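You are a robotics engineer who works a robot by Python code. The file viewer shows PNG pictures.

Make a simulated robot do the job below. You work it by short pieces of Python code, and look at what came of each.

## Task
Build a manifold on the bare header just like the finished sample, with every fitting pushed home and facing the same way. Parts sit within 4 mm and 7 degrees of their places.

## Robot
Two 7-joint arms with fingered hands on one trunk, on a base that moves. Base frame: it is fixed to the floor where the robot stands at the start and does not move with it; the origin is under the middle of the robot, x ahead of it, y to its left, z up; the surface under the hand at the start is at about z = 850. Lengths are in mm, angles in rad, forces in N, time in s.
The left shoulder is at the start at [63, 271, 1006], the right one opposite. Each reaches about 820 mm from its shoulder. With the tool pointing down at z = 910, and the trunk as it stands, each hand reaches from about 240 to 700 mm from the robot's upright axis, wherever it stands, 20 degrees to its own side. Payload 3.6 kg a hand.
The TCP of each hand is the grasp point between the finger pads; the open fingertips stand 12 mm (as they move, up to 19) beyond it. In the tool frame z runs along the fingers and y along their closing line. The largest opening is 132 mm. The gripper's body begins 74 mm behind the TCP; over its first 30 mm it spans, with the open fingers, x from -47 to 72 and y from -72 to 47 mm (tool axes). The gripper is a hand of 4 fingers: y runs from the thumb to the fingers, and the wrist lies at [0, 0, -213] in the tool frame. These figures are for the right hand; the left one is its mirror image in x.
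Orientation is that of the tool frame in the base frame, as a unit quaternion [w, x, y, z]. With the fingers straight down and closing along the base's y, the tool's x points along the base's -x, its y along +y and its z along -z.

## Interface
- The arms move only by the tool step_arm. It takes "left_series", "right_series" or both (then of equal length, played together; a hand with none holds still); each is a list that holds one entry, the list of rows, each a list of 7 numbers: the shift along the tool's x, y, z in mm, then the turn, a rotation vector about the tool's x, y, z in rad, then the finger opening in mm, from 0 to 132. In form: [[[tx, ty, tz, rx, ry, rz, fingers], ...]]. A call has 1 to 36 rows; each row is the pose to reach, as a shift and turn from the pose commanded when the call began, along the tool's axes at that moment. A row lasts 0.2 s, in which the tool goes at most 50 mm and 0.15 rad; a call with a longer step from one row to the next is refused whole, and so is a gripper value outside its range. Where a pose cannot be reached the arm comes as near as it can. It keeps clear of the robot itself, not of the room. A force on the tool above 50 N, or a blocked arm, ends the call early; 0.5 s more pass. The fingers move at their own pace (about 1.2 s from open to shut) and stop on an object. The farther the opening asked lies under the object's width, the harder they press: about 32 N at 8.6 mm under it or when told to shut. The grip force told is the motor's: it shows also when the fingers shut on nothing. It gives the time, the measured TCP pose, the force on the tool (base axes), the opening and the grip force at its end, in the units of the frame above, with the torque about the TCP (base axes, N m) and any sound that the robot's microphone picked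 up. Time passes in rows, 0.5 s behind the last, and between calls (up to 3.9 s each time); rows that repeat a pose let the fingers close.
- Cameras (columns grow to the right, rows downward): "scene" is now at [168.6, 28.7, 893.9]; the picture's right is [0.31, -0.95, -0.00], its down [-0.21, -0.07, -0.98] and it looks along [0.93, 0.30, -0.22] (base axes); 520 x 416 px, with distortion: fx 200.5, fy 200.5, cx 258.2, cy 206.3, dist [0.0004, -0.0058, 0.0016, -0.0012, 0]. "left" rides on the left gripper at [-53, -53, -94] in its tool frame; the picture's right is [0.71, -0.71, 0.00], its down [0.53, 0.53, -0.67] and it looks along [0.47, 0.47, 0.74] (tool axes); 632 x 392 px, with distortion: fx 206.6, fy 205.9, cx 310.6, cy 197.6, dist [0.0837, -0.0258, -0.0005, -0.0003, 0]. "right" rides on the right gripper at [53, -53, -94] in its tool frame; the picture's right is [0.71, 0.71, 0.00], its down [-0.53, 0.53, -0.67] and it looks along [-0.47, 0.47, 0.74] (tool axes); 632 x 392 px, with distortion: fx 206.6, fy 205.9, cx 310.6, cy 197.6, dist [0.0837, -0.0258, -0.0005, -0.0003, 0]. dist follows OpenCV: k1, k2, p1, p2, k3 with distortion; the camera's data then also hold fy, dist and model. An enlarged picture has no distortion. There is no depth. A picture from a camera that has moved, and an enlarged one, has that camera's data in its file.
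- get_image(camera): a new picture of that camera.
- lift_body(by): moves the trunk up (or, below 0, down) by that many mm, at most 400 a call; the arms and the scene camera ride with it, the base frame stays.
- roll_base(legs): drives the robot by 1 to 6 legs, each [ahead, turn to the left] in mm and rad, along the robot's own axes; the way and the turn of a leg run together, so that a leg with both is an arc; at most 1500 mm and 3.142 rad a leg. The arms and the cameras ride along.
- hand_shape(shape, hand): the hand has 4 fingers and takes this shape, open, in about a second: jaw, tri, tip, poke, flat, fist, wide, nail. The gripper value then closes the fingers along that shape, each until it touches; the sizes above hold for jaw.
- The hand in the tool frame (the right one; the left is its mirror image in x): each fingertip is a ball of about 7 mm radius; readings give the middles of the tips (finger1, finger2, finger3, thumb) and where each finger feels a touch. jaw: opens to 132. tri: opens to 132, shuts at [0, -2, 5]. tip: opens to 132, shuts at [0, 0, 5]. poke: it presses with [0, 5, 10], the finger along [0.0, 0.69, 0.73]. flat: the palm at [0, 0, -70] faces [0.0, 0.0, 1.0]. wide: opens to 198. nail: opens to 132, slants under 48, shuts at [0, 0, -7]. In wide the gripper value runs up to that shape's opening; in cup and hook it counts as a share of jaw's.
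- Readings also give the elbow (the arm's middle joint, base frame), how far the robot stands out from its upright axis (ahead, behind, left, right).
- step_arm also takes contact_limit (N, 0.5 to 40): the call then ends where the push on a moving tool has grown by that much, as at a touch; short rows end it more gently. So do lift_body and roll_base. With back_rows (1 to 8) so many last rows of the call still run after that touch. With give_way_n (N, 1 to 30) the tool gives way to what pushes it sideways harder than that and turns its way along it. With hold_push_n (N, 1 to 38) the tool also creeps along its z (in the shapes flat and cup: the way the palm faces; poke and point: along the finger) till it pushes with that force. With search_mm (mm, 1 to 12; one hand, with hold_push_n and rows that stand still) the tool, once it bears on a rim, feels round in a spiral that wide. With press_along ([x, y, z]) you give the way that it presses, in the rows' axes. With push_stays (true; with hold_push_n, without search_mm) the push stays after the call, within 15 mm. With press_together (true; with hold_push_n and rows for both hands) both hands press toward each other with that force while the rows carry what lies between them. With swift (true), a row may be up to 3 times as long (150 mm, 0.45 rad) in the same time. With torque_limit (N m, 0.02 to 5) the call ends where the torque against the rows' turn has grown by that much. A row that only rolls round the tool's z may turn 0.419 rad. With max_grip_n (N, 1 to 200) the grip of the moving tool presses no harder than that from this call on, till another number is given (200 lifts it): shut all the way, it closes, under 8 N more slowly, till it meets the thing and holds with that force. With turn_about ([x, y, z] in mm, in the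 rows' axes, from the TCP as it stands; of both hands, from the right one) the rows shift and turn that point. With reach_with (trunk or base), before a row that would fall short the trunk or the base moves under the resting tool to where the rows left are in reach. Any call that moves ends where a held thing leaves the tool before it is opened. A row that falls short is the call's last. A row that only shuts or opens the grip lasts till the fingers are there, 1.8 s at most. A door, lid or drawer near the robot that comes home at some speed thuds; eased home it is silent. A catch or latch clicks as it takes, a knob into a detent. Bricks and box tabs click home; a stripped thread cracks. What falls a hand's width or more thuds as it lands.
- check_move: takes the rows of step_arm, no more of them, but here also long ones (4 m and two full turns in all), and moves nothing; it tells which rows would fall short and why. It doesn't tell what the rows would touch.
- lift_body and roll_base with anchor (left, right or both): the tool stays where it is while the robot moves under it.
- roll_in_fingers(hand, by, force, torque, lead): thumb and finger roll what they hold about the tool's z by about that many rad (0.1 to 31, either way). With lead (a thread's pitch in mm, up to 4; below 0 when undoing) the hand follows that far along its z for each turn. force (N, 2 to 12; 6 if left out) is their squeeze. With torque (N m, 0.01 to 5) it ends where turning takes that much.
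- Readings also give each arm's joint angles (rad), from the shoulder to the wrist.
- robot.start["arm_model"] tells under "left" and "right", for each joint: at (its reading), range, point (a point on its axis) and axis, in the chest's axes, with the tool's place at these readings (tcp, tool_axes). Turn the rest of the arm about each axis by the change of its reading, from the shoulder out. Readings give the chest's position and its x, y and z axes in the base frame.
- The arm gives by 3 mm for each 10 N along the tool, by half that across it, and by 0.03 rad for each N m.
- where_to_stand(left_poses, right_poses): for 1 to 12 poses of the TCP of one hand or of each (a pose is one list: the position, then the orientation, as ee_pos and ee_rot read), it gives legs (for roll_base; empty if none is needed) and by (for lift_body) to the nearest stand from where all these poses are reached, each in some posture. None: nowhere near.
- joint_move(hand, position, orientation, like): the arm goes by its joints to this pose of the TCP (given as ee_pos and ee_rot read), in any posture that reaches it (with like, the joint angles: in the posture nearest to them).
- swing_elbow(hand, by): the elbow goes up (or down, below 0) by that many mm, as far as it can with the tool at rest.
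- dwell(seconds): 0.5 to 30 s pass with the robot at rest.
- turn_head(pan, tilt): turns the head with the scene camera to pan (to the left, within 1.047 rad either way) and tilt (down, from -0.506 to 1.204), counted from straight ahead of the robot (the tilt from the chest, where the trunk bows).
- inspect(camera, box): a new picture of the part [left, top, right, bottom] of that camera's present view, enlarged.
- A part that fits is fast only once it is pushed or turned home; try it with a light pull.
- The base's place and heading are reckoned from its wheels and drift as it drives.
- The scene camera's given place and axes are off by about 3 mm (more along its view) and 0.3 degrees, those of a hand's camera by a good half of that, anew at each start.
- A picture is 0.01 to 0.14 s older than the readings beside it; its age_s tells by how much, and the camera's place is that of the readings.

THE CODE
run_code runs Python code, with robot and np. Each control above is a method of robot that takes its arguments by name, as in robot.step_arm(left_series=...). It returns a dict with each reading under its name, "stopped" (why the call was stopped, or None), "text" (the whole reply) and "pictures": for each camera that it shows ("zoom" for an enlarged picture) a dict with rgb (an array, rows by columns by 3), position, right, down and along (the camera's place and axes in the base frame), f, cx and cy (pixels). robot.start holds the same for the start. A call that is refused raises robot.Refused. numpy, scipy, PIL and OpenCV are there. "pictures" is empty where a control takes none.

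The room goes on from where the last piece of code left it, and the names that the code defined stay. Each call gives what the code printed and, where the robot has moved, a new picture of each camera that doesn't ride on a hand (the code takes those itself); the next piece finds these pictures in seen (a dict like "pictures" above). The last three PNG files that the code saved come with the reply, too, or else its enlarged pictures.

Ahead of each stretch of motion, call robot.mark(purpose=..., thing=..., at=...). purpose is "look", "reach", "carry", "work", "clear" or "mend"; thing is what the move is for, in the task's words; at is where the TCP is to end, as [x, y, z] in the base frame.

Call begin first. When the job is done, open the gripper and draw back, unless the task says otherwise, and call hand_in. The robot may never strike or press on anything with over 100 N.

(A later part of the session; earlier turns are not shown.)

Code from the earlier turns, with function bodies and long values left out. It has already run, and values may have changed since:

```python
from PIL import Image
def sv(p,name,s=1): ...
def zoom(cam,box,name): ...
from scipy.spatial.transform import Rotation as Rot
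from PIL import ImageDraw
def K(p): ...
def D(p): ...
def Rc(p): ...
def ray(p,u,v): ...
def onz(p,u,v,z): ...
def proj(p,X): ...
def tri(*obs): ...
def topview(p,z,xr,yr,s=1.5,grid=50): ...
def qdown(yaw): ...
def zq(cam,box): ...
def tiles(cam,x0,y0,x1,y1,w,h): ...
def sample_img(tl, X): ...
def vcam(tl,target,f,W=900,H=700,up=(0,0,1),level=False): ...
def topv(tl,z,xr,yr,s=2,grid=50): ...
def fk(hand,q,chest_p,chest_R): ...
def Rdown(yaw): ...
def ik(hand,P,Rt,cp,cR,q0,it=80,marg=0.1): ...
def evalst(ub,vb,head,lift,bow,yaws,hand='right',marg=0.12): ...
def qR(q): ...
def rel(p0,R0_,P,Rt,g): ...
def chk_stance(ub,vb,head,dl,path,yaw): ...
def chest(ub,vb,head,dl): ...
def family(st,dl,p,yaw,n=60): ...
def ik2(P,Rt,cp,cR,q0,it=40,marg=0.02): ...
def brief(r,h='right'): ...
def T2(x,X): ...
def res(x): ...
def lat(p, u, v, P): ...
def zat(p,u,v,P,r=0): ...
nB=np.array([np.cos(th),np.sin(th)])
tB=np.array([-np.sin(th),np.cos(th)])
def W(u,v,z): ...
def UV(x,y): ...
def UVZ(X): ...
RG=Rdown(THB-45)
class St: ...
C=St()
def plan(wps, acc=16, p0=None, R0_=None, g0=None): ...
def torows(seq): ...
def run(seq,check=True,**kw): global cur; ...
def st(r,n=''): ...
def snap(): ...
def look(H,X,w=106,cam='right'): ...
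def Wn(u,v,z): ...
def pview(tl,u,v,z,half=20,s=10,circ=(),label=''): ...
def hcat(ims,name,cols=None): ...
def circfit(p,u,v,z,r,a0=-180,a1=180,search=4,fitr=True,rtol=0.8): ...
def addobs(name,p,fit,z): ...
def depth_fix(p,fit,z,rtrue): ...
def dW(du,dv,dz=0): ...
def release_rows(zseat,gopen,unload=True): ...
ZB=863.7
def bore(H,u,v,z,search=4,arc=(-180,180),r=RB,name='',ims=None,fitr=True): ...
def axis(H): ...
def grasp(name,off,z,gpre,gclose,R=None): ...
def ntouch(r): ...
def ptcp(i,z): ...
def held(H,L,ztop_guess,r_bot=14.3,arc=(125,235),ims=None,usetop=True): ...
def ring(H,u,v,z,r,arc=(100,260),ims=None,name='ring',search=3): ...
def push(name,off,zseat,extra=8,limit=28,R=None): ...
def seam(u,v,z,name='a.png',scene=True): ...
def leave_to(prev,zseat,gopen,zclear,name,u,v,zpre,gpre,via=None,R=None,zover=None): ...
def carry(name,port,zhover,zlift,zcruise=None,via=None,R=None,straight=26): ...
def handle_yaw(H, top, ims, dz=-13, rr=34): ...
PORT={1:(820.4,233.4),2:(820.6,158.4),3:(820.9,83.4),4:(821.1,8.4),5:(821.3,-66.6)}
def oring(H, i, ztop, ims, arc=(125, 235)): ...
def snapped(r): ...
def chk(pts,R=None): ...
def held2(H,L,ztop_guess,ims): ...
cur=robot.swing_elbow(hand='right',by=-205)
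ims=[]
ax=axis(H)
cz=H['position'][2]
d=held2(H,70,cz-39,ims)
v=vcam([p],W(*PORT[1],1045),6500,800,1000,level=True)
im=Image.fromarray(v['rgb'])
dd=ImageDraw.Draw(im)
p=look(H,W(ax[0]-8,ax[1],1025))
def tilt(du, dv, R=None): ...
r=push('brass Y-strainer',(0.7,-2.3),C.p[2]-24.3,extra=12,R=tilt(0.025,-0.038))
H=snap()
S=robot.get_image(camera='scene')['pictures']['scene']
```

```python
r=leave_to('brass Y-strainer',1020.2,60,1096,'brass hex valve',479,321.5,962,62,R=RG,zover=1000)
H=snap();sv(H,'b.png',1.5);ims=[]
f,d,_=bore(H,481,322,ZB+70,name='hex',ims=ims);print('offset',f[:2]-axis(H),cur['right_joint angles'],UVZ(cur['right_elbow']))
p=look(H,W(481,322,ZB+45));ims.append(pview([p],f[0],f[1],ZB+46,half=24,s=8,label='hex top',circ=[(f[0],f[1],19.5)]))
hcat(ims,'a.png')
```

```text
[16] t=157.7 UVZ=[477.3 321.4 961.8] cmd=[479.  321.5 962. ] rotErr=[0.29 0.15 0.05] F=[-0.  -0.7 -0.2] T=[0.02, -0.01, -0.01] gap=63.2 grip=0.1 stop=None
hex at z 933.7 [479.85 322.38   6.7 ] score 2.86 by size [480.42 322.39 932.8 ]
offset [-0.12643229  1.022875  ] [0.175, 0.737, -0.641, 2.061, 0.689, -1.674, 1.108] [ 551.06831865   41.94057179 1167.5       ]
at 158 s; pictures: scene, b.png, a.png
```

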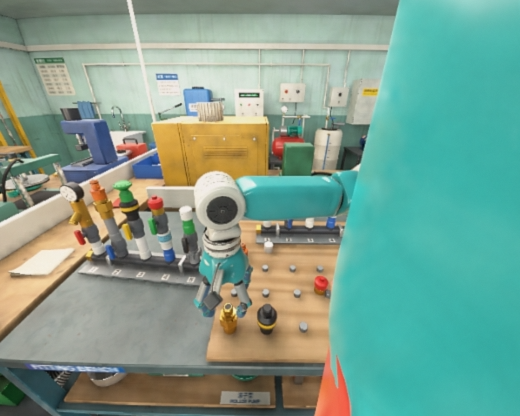

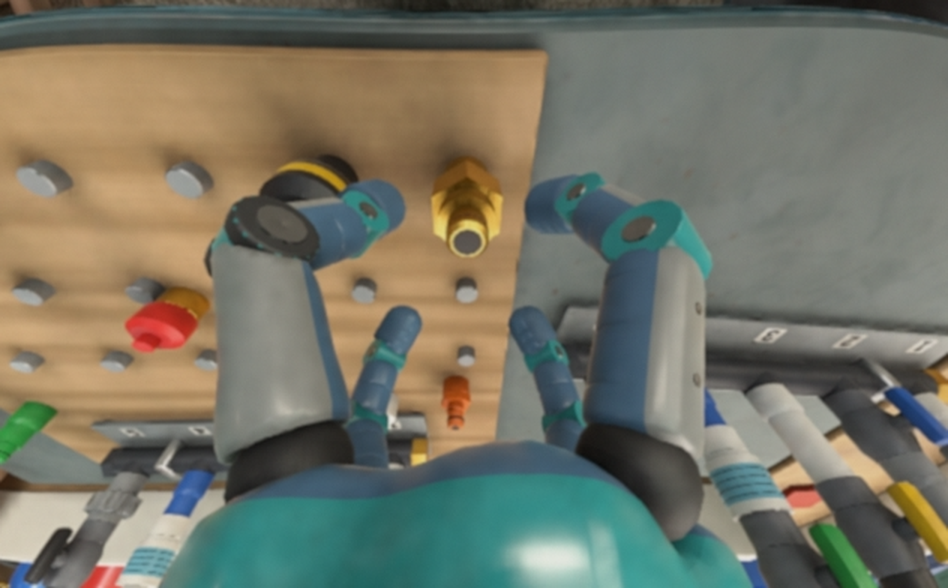

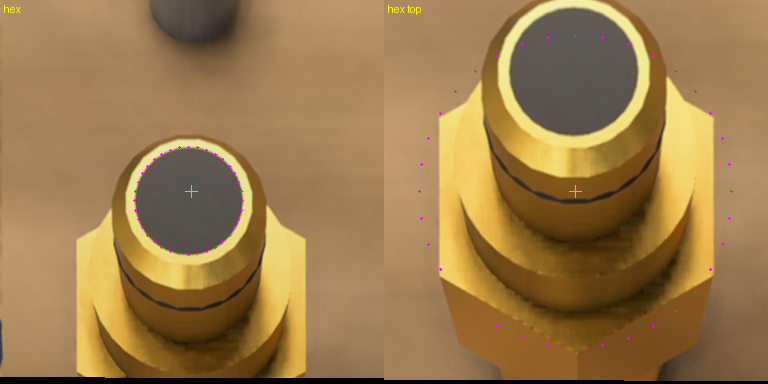

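```python
r=grasp('brass hex valve',(0.1,1.0),901,54,18);ZG=r['right_ee_pos'][2]
assert ntouch(r)==4
r=carry('brass hex valve',2,1096,1000,1122,via=[(725,175,1112)]);print(r['right_joint angles'])
H=snap();sv(H,'b.png',1.5)
def hover_meas(H,i,L,below,ztop,rsh=None,usetop=True,arc=(125,235)):
    ims=[];ax=axis(H);cz=H['position'][2]
    if usetop: d=held2(H,L,cz-below,ims);zb=d[2]-L
    else: zb=cz-below-L
    p=look(H,W(ax[0]-8,ax[1],zb-3));fb,s=circfit(p,ax[0]-0.3,ax[1],zb,14.3,*arc,search=2.8,fitr=False)
    print('held bottom z',round(zb,1),fb,s,'rel axis',(fb[:2]-ax).round(2));ims.append(pview([p],ax[0],ax[1],zb,half=24,s=8,circ=[fb],label='held bottom'))
    t=oring(H,i,ztop,ims)
    if rsh: t2=ring(H,*PORT[i],ztop-15,rsh,ims=ims,arc=(110,250));print('offset by shoulder',t2-fb[:2])
    print('offset',t-fb[:2],'gap',round(zb-ztop,1));return ims,t-fb[:2],zb-ztop
ims,off,gap=hover_meas(H,2,70,59,1051.7,12.4)
f,_,_=bore(H,*PORT[1],1074.7,name='stack1',ims=ims);f3,_,_=bore(H,*PORT[3],1051.7,name='stack3',ims=ims)
hcat(ims,'a.png',3)
```

```text
[5] t=160.1 UVZ=[479.5 323.1 901.6] cmd=[479.1 322.5 901. ] rotErr=[0.29 0.15 0.05] F=[ 0.6  0.  -0.2] T=[0.04, -0.02, 0.01] gap=31.1 grip=22.4 stop=None
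   >> ['right_touch: [[19.0, 1.5, 4.8], [1.0, 17.7, 4.5], [-18.3, -1.1, 5.8], [-1.1, -18.0, 4.8]]']
   tips [[21.9, -0.5, 5.5], [-0.4, 20.8, 4.0], [-20.7, -0.3, 4.8], [0.0, -21.3, 4.9]]
[15] t=163.5 UVZ=[ 818.6  157.6 1096.1] cmd=[ 818.2  158.2 1096. ] rotErr=[0.4  0.11 0.05] F=[ 1.4 -0.5 -0.8] T=[0.02, 0.02, -0.01] gap=31.3 grip=32.2 stop=None
   >> ['right_touch: [[19.1, 1.1, 4.2], [1.1, 19.3, 5.0], [-17.9, -0.7, 4.8], [-1.3, -17.8, 4.0]]']
   tips [[21.7, 0.4, 4.2], [-0.4, 20.8, 4.0], [-20.7, -0.3, 4.8], [0.3, -21.2, 3.8]]
[-0.009, 1.332, 0.002, 1.443, 1.339, -1.531, 0.138]
held top [ 820.71  157.28 1129.07] score 2.83 rel axis [0.41 0.71] below cam 60.2
held bottom z 1059.1 [819.73 157.16  14.3 ] 2.02 rel axis [-0.57  0.59]
o-ring [ -1.55 820.   158.85]
ring 1036.7 [820.03 158.71  12.4 ] 1.28
offset by shoulder [0.3  1.55]
offset [0.27 1.69] gap 7.4
stack1 at z 1074.7 [820.41 233.74   6.39] score 1.69 by size [ 824.7   238.11 1068.24]
stack3 at z 1051.7 [820.92  82.63   6.61] score 1.1 by size [ 822.54   81.07 1048.79]
at 164 s; pictures: scene, b.png, a.png
```

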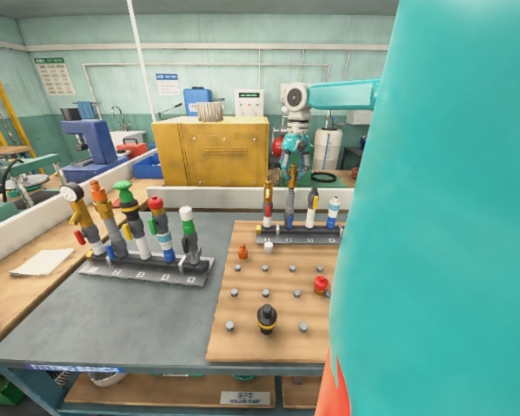

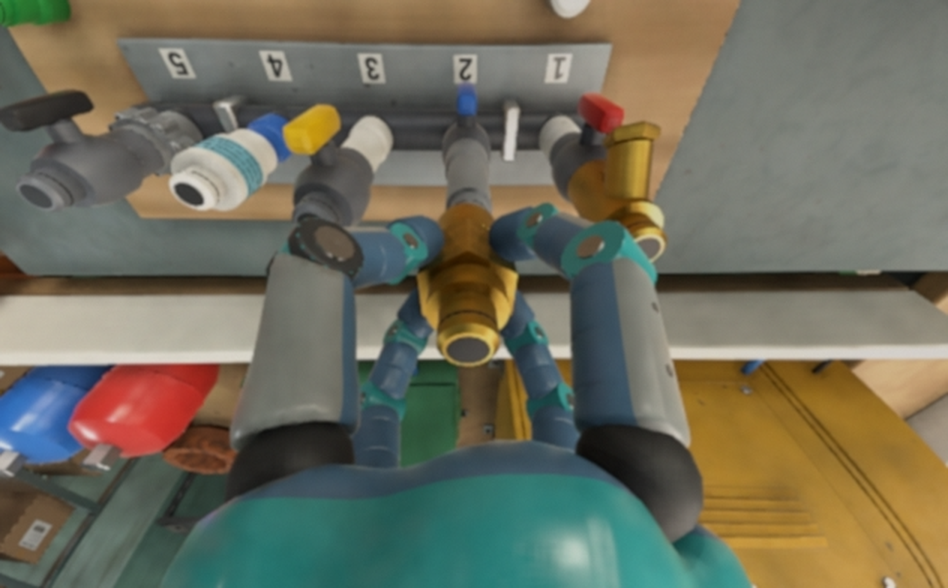

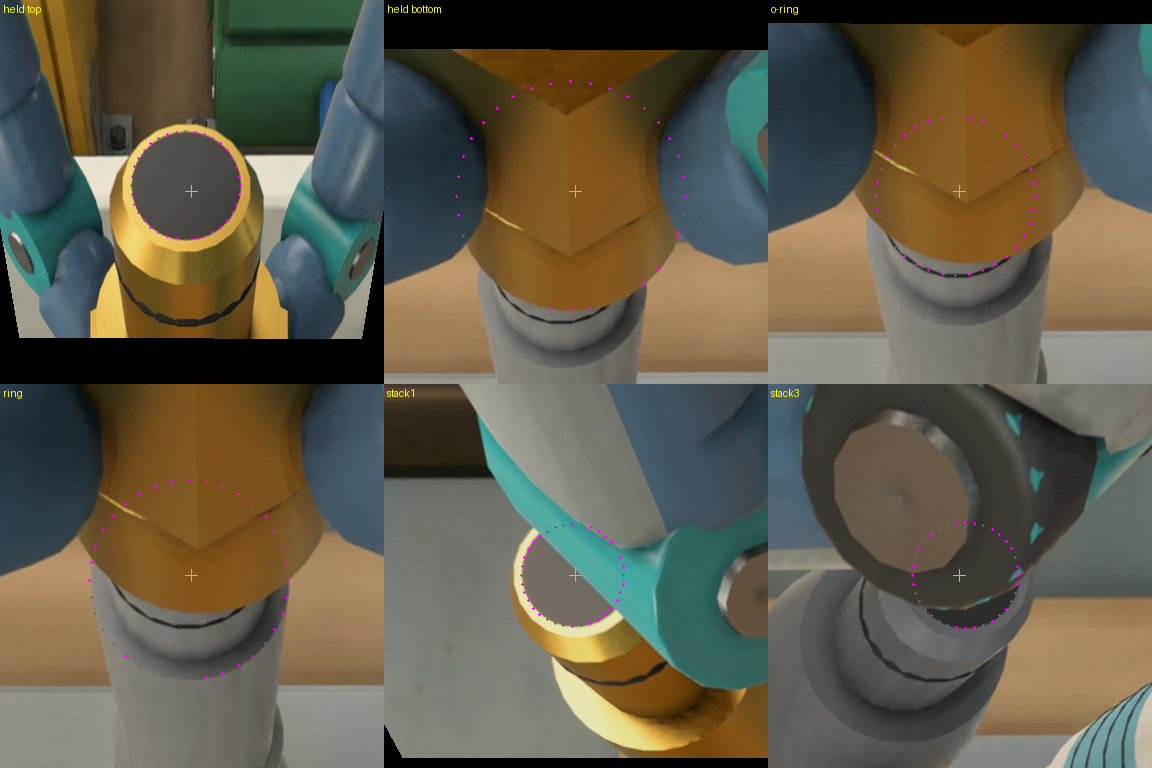

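```python
r=push('brass hex valve',(0.3,1.6),C.p[2]-22.4,extra=12)
H=seam(*PORT[2],1036.7,'c.png');assert snapped(r)
r=leave_to('brass hex valve',r['right_ee_pos'][2]+0.5,56,1126,'green nipple',744,-147,950,54,via=[(730,40,1120)],zover=1020)
H=snap();sv(H,'b.png',1.5);ims=[]
f,d,_=bore(H,745,-147,ZB+57,name='Gn',ims=ims,search=6);print('offset',f[:2]-axis(H),cur['right_joint angles'],UVZ(cur['right_elbow']))
hcat(ims,'a.png')
```

```text
[7] t=165.5 UVZ=[ 818.7  158.  1072.4] cmd=[ 818.5  159.8 1061.6] rotErr=[ 0.51 -0.29  0.05] F=[ 0.7 -1.1 16.7] T=[-0.1, 0.04, 0.03] gap=32.2 grip=32.3 stop=None
   >> ['right_touch: [[17.7, 0.8, 4.1], [0.7, 19.0, 4.4], [-17.8, -0.7, 4.3], [0.2, -18.2, 3.8]]', 'heard: snap']
[17] t=170.0 UVZ=[ 743.2 -147.8  950.9] cmd=[ 744. -147.  950.] rotErr=[0.4  0.11 0.16] F=[-0.4  0.2  0.1] T=[0.0, 0.0, 0.01] gap=54.0 grip=0.0 stop=None
Gn at z 920.7 [ 742.67 -146.57    6.72] score 2.09 by size [ 742.99 -146.56  920.16]
offset [-3.45418276  0.97758272] [-0.726, 0.923, 0.504, 1.278, 1.229, -1.216, -0.543] [ 479.22277035 -188.04609563 1271.7       ]
at 170 s; pictures: scene, c.png, b.png, a.png
```

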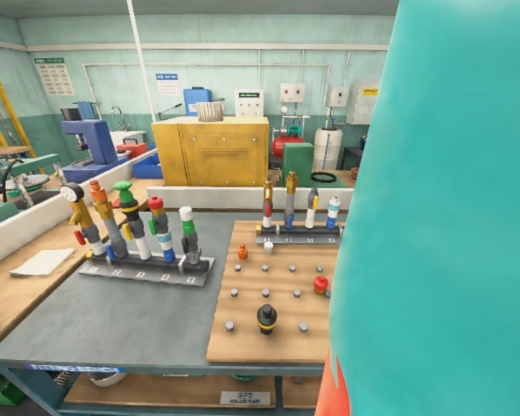

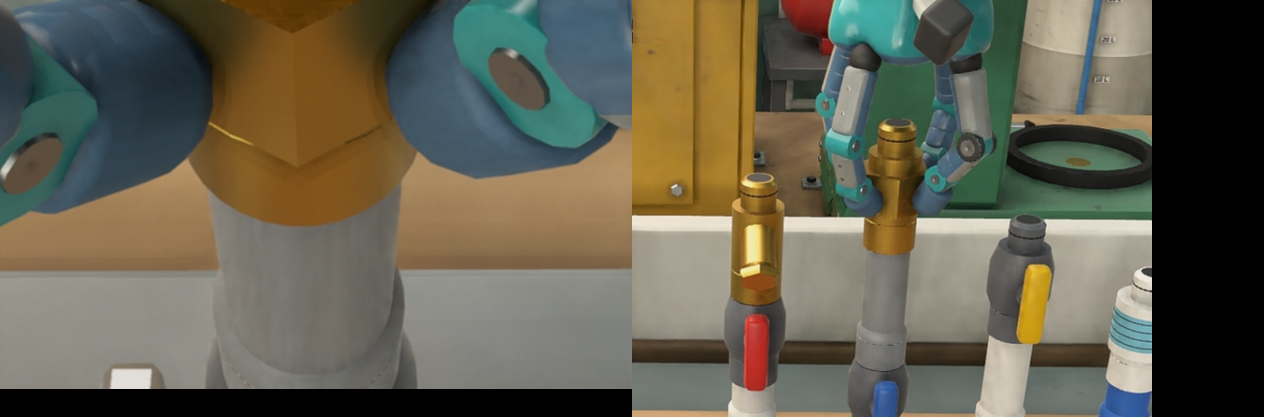

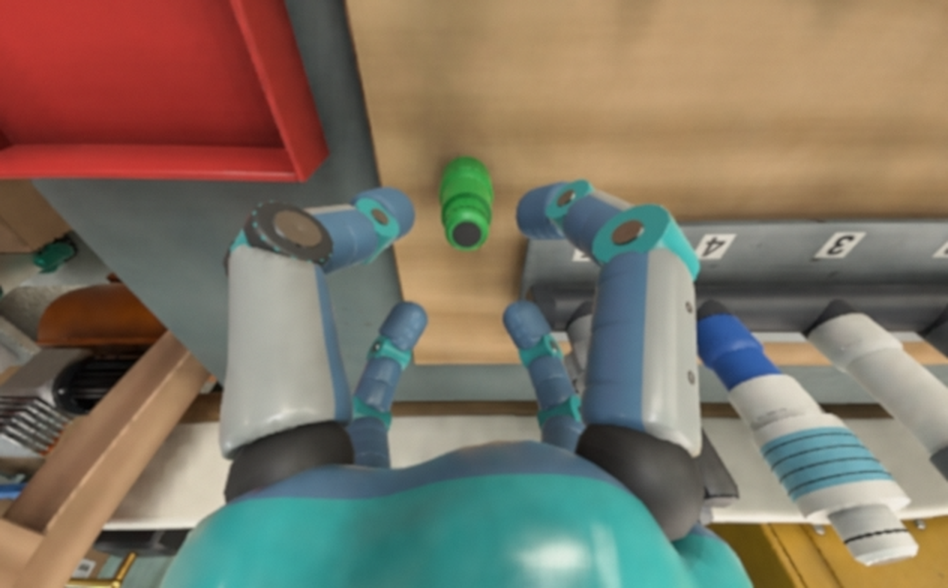

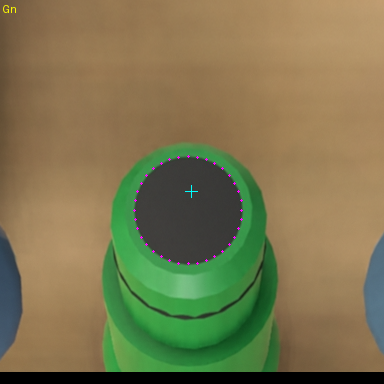

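```python
r=grasp('green nipple',(-3.3,1.0),892.5,42,10);ZG=r['right_ee_pos'][2]
assert ntouch(r)==4
r=carry('green nipple',5,1060,1088,1086,straight=130);print(r['right_joint angles'])
H=snap();sv(H,'b.png',1.5)
ims,off,gap=hover_meas(H,5,57,64.5,1023.7,14.3)
f3,_,_=bore(H,*PORT[3],1051.7,name='stack3',ims=ims)
hcat(ims,'a.png',3)
```

```text
[5] t=172.7 UVZ=[ 741.9 -146.7  892.3] cmd=[ 740.7 -146.   892.5] rotErr=[0.4  0.11 0.05] F=[-0.7 -0.9  1.3] T=[0.0, 0.01, 0.0] gap=21.2 grip=4.6 stop=None
   >> ['right_touch: [[12.7, -0.4, 7.8], [-0.8, 13.8, 6.8], [-13.8, 0.7, 7.3], [-0.2, -11.7, 7.4]]']
   tips [[17.2, -0.1, 4.9], [0.1, 17.8, 5.0], [-18.4, -0.4, 5.4], [0.6, -16.2, 5.2]]
[12] t=175.6 UVZ=[ 819.   -67.9 1058.8] cmd=[ 818.9  -66.8 1060. ] rotErr=[0.4  0.11 0.05] F=[-0.8 -0.5  0.1] T=[0.03, 0.01, -0.01] gap=21.2 grip=7.9 stop=None
   >> ['right_touch: [[13.0, 0.4, 6.8], [-0.1, 13.5, 5.7], [-12.8, 0.2, 5.7], [0.0, -12.0, 7.0]]']
   tips [[17.2, -0.1, 4.9], [0.1, 17.8, 5.0], [-17.4, -0.6, 4.7], [0.6, -16.2, 5.2]]
[-0.595, 1.171, 0.546, 1.295, 1.311, -1.45, -0.374]
held top [ 821.98  -66.51 1088.21] score 1.88 rel axis [ 1.19 -0.01] below cam 64.8
held bottom z 1031.2 [820.95 -65.84  14.3 ] 1.66 rel axis [0.16 0.66]
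o-ring [ -1.45 821.3  -66.75]
ring 1008.7 [821.2  -66.75  14.3 ] 1.16
offset by shoulder [ 0.25 -0.91]
offset [ 0.35 -0.91] gap 7.5
stack3 at z 1051.7 [821.83  84.84   6.78] score 1.67 by size [ 821.49   84.17 1052.15]
at 176 s; pictures: scene, b.png, a.png
```

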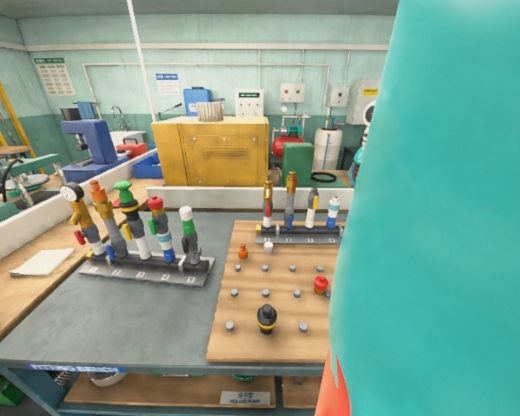

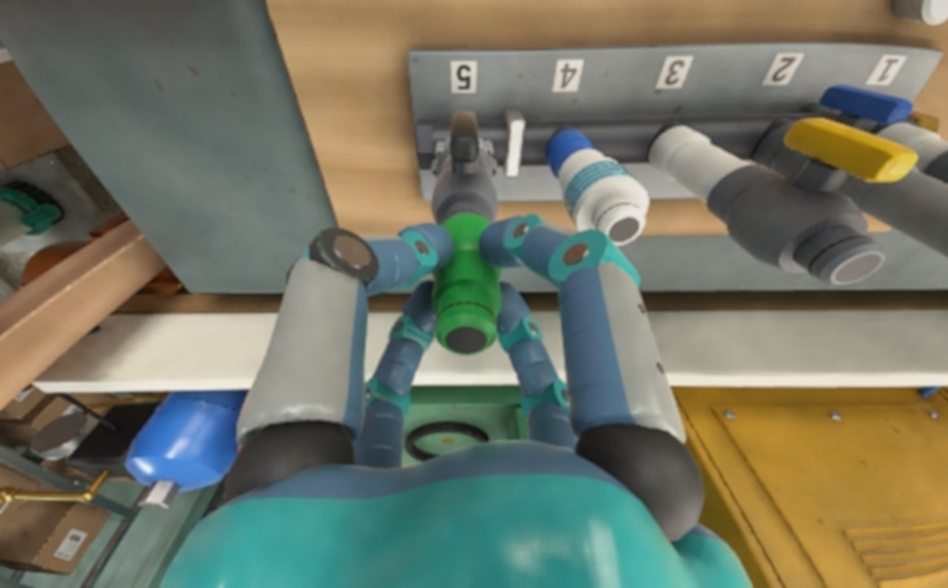

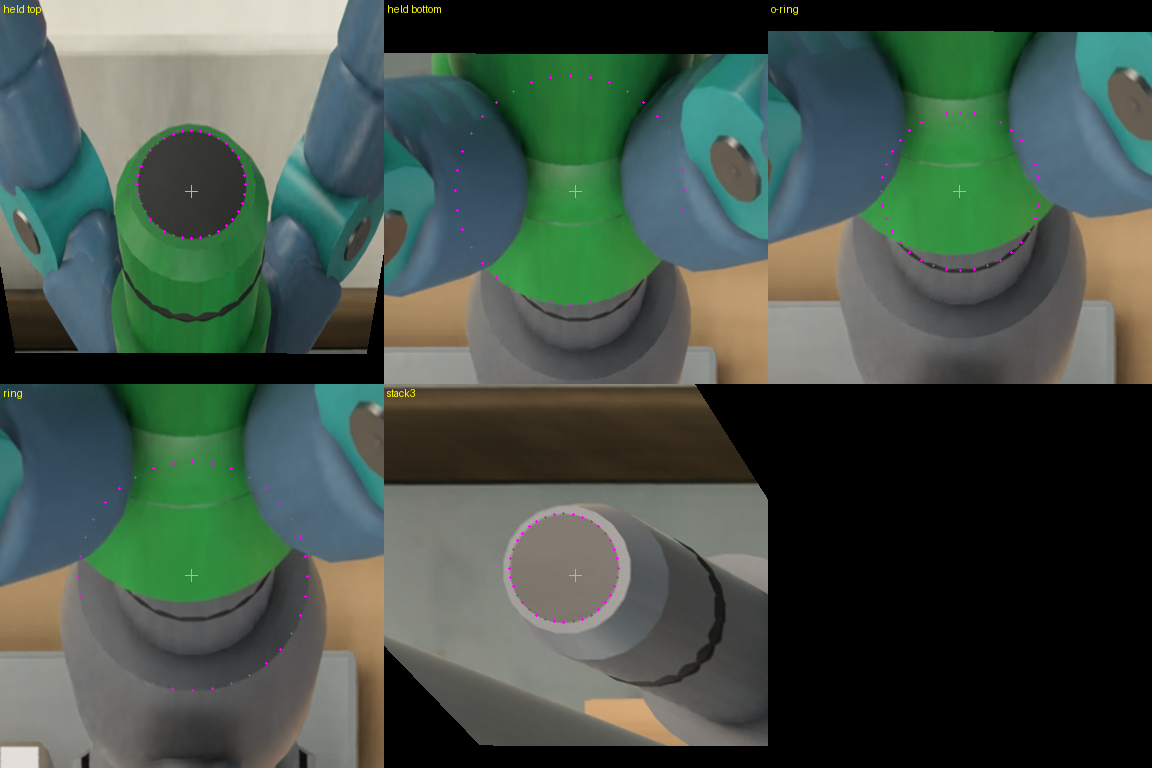

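```python
C.g=2.
r=push('green nipple',(0.3,-0.9),C.p[2]-22.5,extra=12)
H=seam(*PORT[5],1008.7,'c.png',scene=False);print(r['right_fingertips'])
```

```text
[7] t=177.6 UVZ=[ 820.5  -66.3 1036.4] cmd=[ 819.2  -67.7 1025.5] rotErr=[ 0.4  -0.25  0.16] F=[-4.8 -1.6 23.7] T=[-0.02, 0.11, 0.03] gap=22.6 grip=24.4 stop=None
   >> ['right_touch: [[12.3, 0.7, 7.5], [1.0, 14.1, 5.9], [-13.3, -0.6, 6.7], [0.1, -11.6, 5.3]]', 'heard: snap']
[[15.7, 0.2, 3.6], [-0.6, 16.9, 4.0], [-16.3, 0.5, 4.0], [-0.3, -14.6, 4.6]]
at 178 s; pictures: scene, c.png
```

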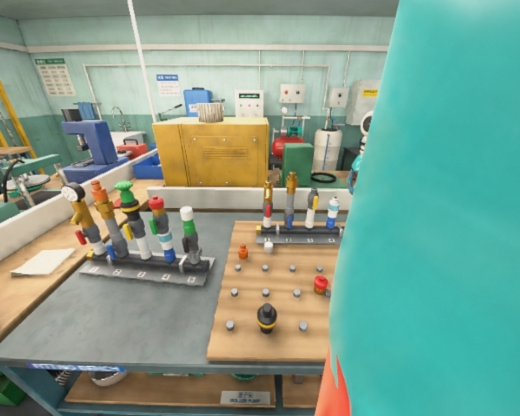

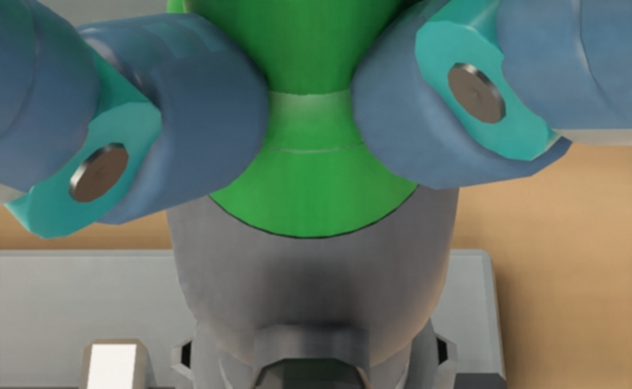

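```python
r=leave_to('green nipple',1036.7,48,1086,'green valve',564.5,-158,962,58,zover=995)
H=snap();sv(H,'b.png',1.5);ims=[]
f,d,_=bore(H,566,-158,ZB+70,name='Vg',ims=ims);print('offset',f[:2]-axis(H),cur['right_joint angles'],UVZ(cur['right_elbow']));handle_yaw(H,(f[0],f[1],ZB+70),ims)
hcat(ims,'a.png')
```

```text
[14] t=181.7 UVZ=[ 564.5 -158.7  959.6] cmd=[ 564.5 -158.   962. ] rotErr=[0.4  0.11 0.05] F=[-0.8 -0.7 -0.3] T=[-0.04, 0.01, -0.01] gap=56.8 grip=0.1 stop=None
Vg at z 933.7 [ 567.55 -157.69    6.74] score 2.19 by size [ 567.66 -157.69  933.52]
offset [0.06111179 1.72061525] [-0.929, 0.272, 0.836, 1.913, 0.867, -1.477, -0.62] [ 282.52214281 -186.48624679 1219.8       ]
at 182 s; pictures: scene, b.png, a.png
```

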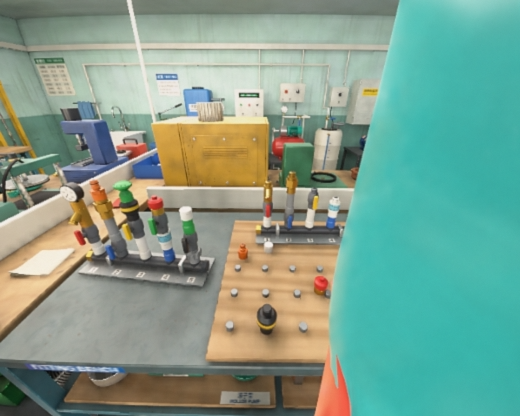

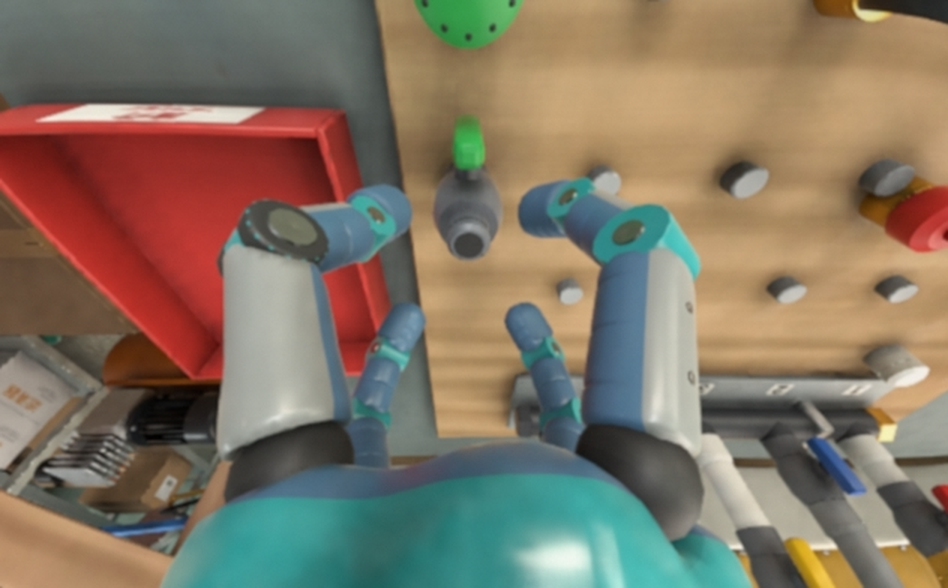

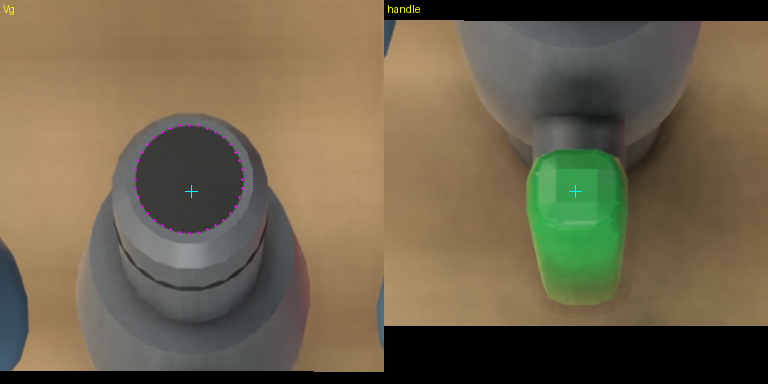

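```python
r=grasp('green valve',(0.1,1.5),903.5,52,14);ZG=r['right_ee_pos'][2]
assert ntouch(r)==4
r=carry('green valve',4,1066,1000,1092,via=[(725,-2,1084)]);print(r['right_joint angles'])
H=snap();sv(H,'b.png',1.5)
ims=[];d=held2(H,70,H['position'][2]-60,ims);handle_yaw(H,d,ims);print(axis(H),d)
f3,_,_=bore(H,*PORT[3],1051.7,name='stack3',ims=ims);f5,_,_=bore(H,*PORT[5],1065.7,name='stack5',ims=ims);f1,_,_=bore(H,*PORT[2],1106.7,name='stack2',ims=ims)
p=look(H,W(*PORT[4],1000));ims.append(pview([p],*PORT[4],1004.7,half=24,s=8,circ=[(*PORT[4],17)],label='filter top'))
hcat(ims,'a.png',3)
S=robot.get_image(camera='scene')['pictures']['scene'];p=look(S,W(*PORT[4],1030),88,'scene');sv(vcam([p],W(*PORT[4],1035),4500,700,800,level=True),'c.png')
```

```text
[5] t=184.0 UVZ=[ 565.6 -155.9  901.8] cmd=[ 564.6 -156.5  903.5] rotErr=[0.4  0.11 0.05] F=[-0.6  0.3 -0.3] T=[0.01, -0.01, -0.01] gap=31.7 grip=32.4 stop=None
   >> ['right_touch: [[17.4, -0.2, 3.9], [0.4, 18.3, 4.0], [-18.0, -0.1, 3.9], [-0.2, -16.7, 4.3]]']
   tips [[21.1, 0.3, 4.3], [0.4, 20.5, 3.8], [-20.9, 0.2, 4.5], [-0.3, -19.4, 3.9]]
[13] t=187.1 UVZ=[ 820.9    7.9 1064.9] cmd=[ 818.7    8.2 1066. ] rotErr=[0.4  0.11 0.05] F=[ 0.1  1.1 -1.2] T=[-0.01, 0.01, 0.0] gap=32.2 grip=32.1 stop=None
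   >> ['right_touch: [[17.3, -0.1, 4.8], [0.0, 17.9, 3.8], [-18.1, -0.5, 3.6], [-0.1, -17.1, 4.1]]']
   tips [[20.1, 0.6, 3.9], [0.4, 20.5, 3.8], [-20.9, 0.2, 4.5], [-0.3, -19.4, 3.9]]
[-0.346, 1.052, 0.564, 1.4, 1.079, -1.66, -0.255]
held top [ 821.64    7.89 1099.82] score 1.78 rel axis [-0.84  0.47] below cam 57.7
[822.4827007    7.42153272] [ 821.64    7.89 1099.82]
stack3 at z 1051.7 [821.8   83.14   6.59] score 1.3 by size [ 823.63   84.99 1049.13]
stack5 at z 1065.7 [822.92 -67.3    6.57] score 1.25 by size [ 825.01  -69.34 1063.18]
stack2 at z 1106.7 [817.55 160.39   6.42] score 1.17 by size [ 821.2   168.27 1104.09]
at 187 s; pictures: scene, b.png, a.png, c.png
```

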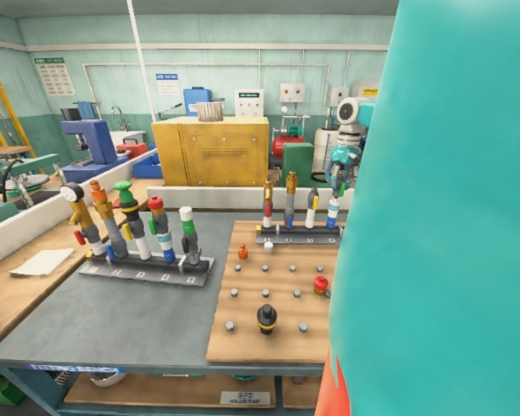

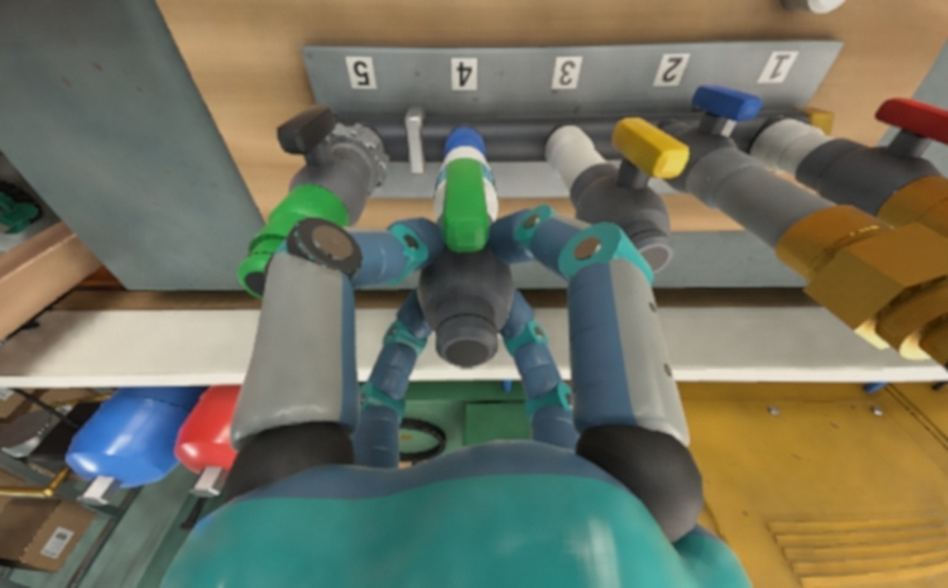

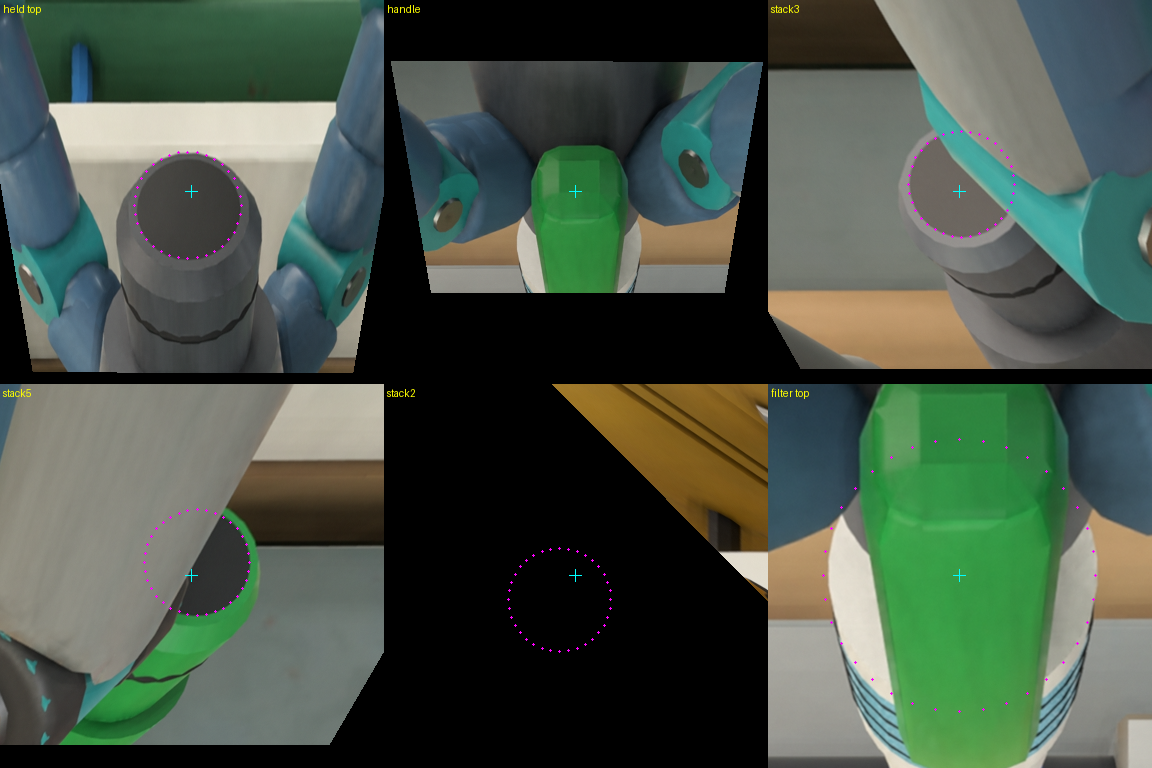

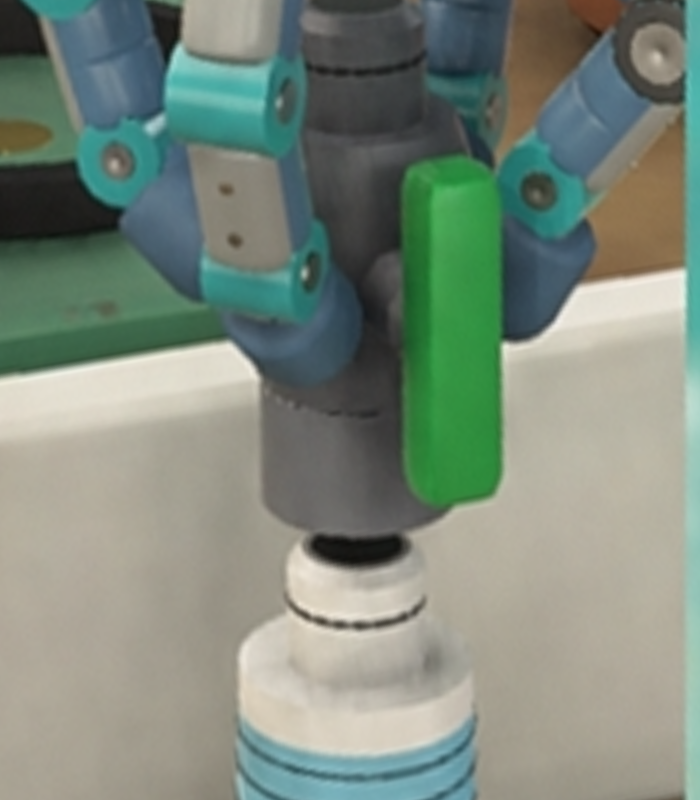

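```python
r=push('green valve',(-0.7,0.7),C.p[2]-23.5,extra=12);assert snapped(r)
S=robot.get_image(camera='scene')['pictures']['scene'];sv(look(S,W(*PORT[4],1020),88,'scene'),'c.png',1.5)
r=leave_to('green valve',r['right_ee_pos'][2]+0.8,54,1096,'regulator',479.3,242,962,66,via=[(715,50,1100)],zover=992)
H=snap();sv(H,'b.png',1.5);ims=[]
f,d,_=bore(H,481,242,ZB+70,name='reg',ims=ims);print('offset',f[:2]-axis(H),cur['right_joint angles'],UVZ(cur['right_elbow']))
p=look(H,W(481,242,ZB+45));ims.append(pview([p],f[0],f[1],ZB+46,half=24,s=8,label='reg body',circ=[(f[0],f[1],21)]))
hcat(ims,'a.png')
```

```text
[7] t=189.1 UVZ=[ 819.8    8.7 1040.9] cmd=[ 818.     8.9 1030.5] rotErr=[ 0.58 -0.43  0.05] F=[-2.6 -2.6 21.4] T=[-0.03, 0.01, 0.02] gap=34.0 grip=31.6 stop=None
   >> ['right_touch: [[16.8, -0.2, 4.3], [-0.2, 17.5, 4.1], [-18.6, 0.0, 4.1], [-0.2, -16.6, 2.7]]', 'heard: snap']
[17] t=193.7 UVZ=[479.1 241.6 961.5] cmd=[479.3 242.  962. ] rotErr=[ 0.22 -0.07  0.05] F=[0.8 0.1 0.9] T=[-0.02, -0.03, 0.0] gap=65.8 grip=0.1 stop=None
reg at z 933.7 [482.6  242.28   7.25] score 1.02 by size [477.31 242.36 942.02]
offset [ 0.70289291 -1.50418507] [-0.173, 0.674, -0.384, 2.232, 0.545, -1.737, 0.89] [ 495.42499173  -47.31636166 1153.2       ]
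at 194 s; pictures: scene, c.png, b.png, a.png
```

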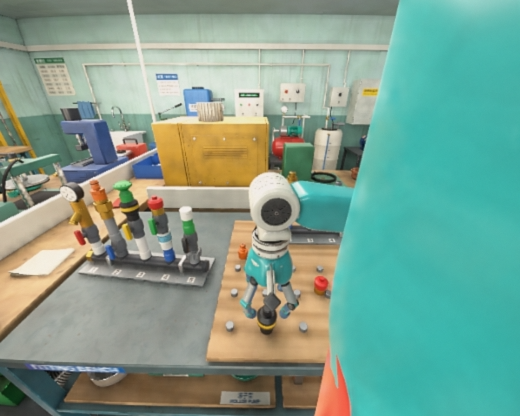

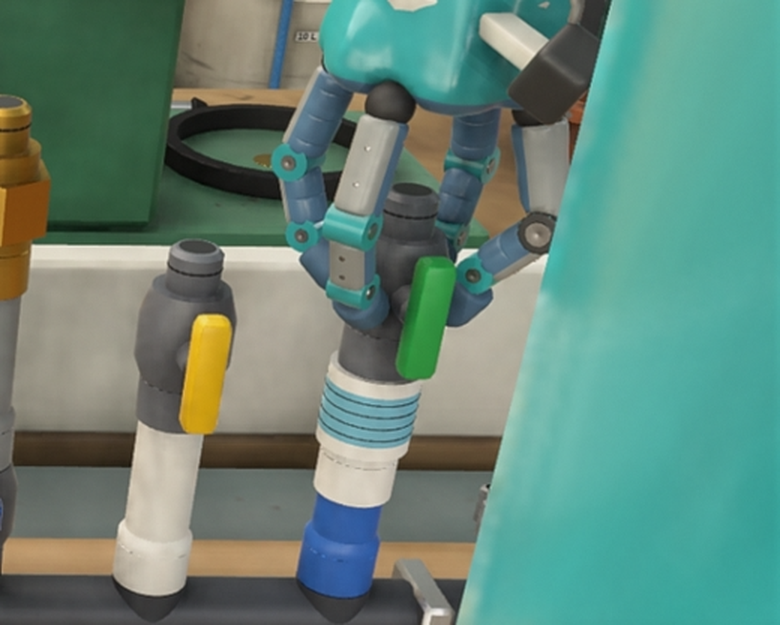

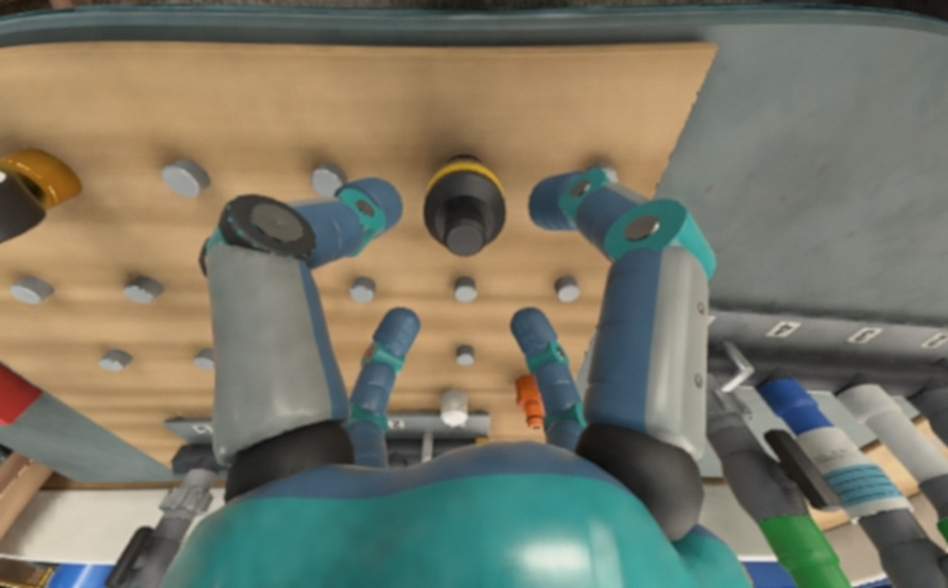

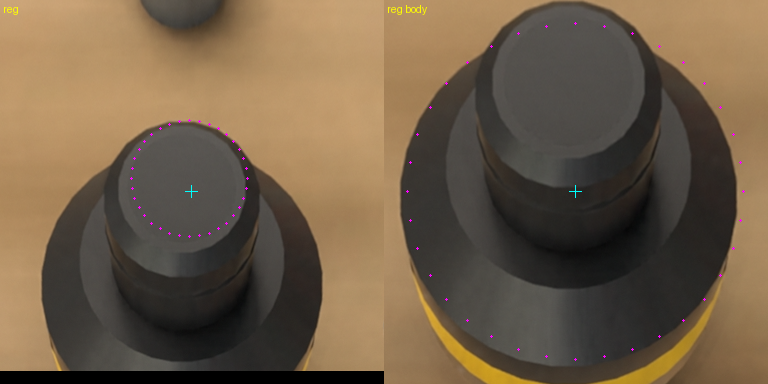

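```python
r=grasp('regulator',(-0.5,-0.6),906.5,58,22);ZG=r['right_ee_pos'][2]
assert ntouch(r)==4
r=carry('regulator',3,1102,990,1128,via=[(720,92,1118)]);print(r['right_joint angles'])
H=snap();sv(H,'b.png',1.5)
ims,off,gap=hover_meas(H,3,70,64.5,1051.7,14.3,usetop=False)
ax=axis(H);z=H['position'][2]-64.5;p=look(H,W(*ax,z));ims.append(pview([p],*ax,z,half=24,s=8,circ=[(*ax,7.9)],label='top'))
hcat(ims,'a.png',2)
S=robot.get_image(camera='scene')['pictures']['scene'];p=look(S,W(*PORT[3],1060),88,'scene');sv(vcam([p],W(*PORT[3],1070),4500,700,800,level=True),'c.png')
```

```text
[5] t=195.9 UVZ=[478.6 241.1 907.1] cmd=[478.8 241.4 906.5] rotErr=[ 0.22 -0.07  0.05] F=[-0.6  0.3 -0.2] T=[0.02, -0.03, 0.02] gap=36.6 grip=22.5 stop=None
   >> ['right_touch: [[20.9, -0.3, 5.6], [-0.2, 20.4, 4.4], [-20.2, 0.2, 4.4], [-0.3, -20.3, 4.7]]']
   tips [[24.1, -0.1, 4.6], [0.4, 25.0, 5.2], [-24.0, 0.1, 4.3], [0.1, -22.9, 6.0]]
[15] t=199.2 UVZ=[ 819.5   83.3 1101.1] cmd=[ 818.5   83.2 1102. ] rotErr=[0.25 0.04 0.05] F=[ 0.2 -0.4 -0.4] T=[0.02, -0.02, 0.01] gap=36.5 grip=22.0 stop=None
   >> ['right_touch: [[21.3, 0.0, 4.9], [-0.5, 21.4, 5.1], [-19.9, 0.6, 3.9], [0.0, -19.7, 3.8]]']
   tips [[24.1, -0.1, 4.6], [0.4, 25.0, 5.2], [-24.0, 0.1, 4.3], [-0.2, -22.7, 3.6]]
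[-0.265, 1.251, 0.337, 1.471, 1.269, -1.607, -0.01]
held bottom z 1060.1 [820.7   84.23  14.3 ] 1.78 rel axis [0.08 0.25]
o-ring [ -1.46 820.45  84.  ]
ring 1036.7 [820.44  83.98  14.3 ] 1.0
offset by shoulder [-0.26 -0.25]
offset [-0.25 -0.23] gap 8.4
at 199 s; pictures: scene, b.png, a.png, c.png
```

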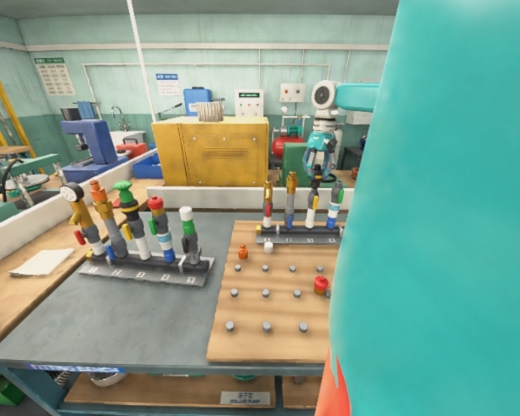

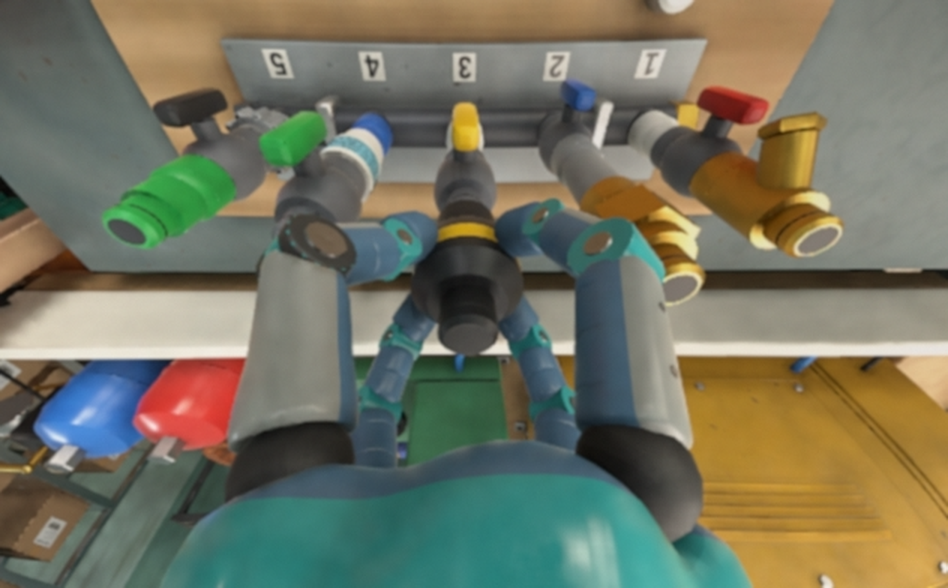

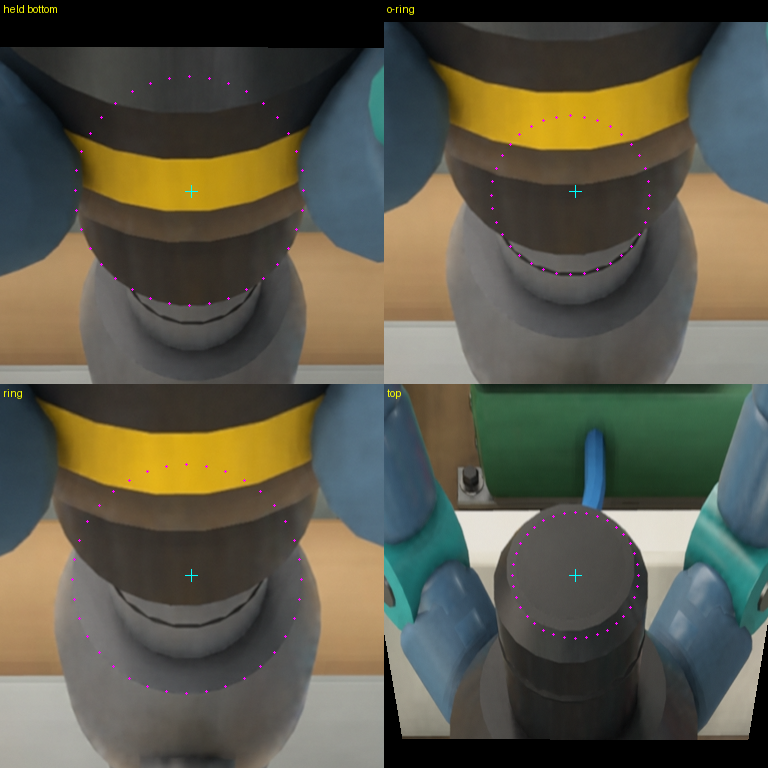

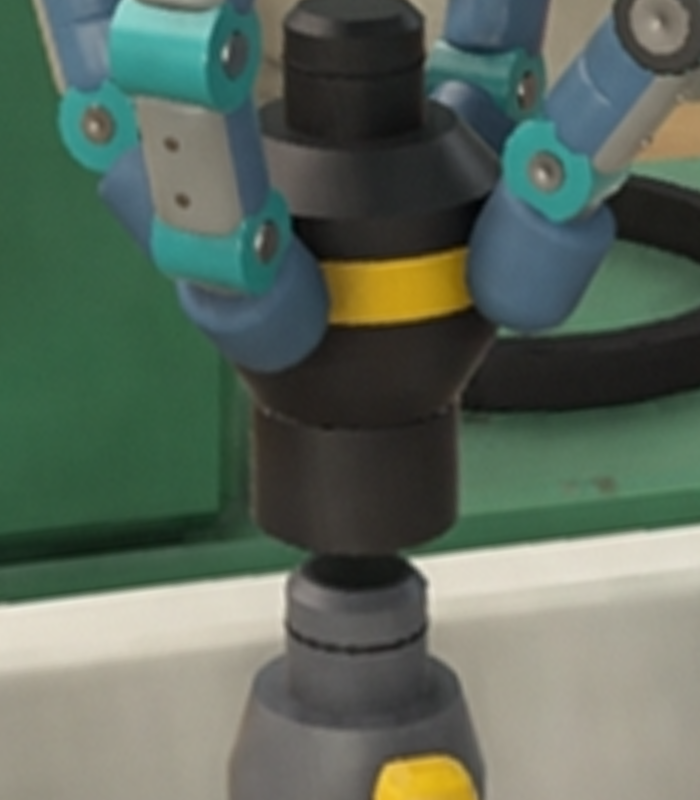

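```python
r=push('regulator',(-0.2,-0.2),C.p[2]-23.4,extra=12)
H=seam(*PORT[3],1036.7,'c.png');assert snapped(r)
r=leave_to('regulator',r['right_ee_pos'][2]+0.6,60,1126,'gauge',479.3,2.5,964,66,zover=992)
H=snap();sv(H,'b.png',1.5);ims=[];ax=axis(H);print(ax,cur['right_joint angles'],UVZ(cur['right_elbow']))
p=look(H,W(478,2.5,ZB+35),150)
fb,s=circfit(p,481,2.5,ZB,14.3,115,245,search=3,fitr=False);print('socket',fb,s,fb[:2]-ax)
ims.append(pview([p],481,2.5,ZB,half=30,s=8,circ=[fb],label='base'))
p2=look(H,W(480,2.5,ZB+62),150);ims.append(pview([p2],481,2.5,ZB+69.5,half=30,s=8,label='top'))
hcat(ims,'a.png')
```

```text
[7] t=201.3 UVZ=[ 818.7   83.2 1076.4] cmd=[ 818.3   83.  1066.6] rotErr=[ 0.4  -0.62  0.05] F=[-0.9 -3.1 18.4] T=[-0.06, 0.04, -0.04] gap=37.9 grip=32.2 stop=None
   >> ['right_touch: [[21.2, -0.1, 3.9], [-0.5, 20.8, 4.0], [-20.5, -0.5, 4.0], [-0.3, -20.1, 4.0]]', 'heard: snap']
[15] t=205.5 UVZ=[479.4   1.4 961.7] cmd=[479.3   2.5 964. ] rotErr=[0.25 0.04 0.05] F=[-0.4  0.4  0.1] T=[-0.01, 0.0, 0.0] gap=66.3 grip=0.0 stop=None
[482.11565903   2.77320558] [-1.065, 0.583, 0.169, 2.365, 0.607, -1.293, 0.272] [ 329.86170291 -225.25847977 1279.6       ]
socket [481.13   3.04  14.3 ] 1.2 [-0.98565903  0.26679442]
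at 206 s; pictures: scene, c.png, b.png, a.png
```

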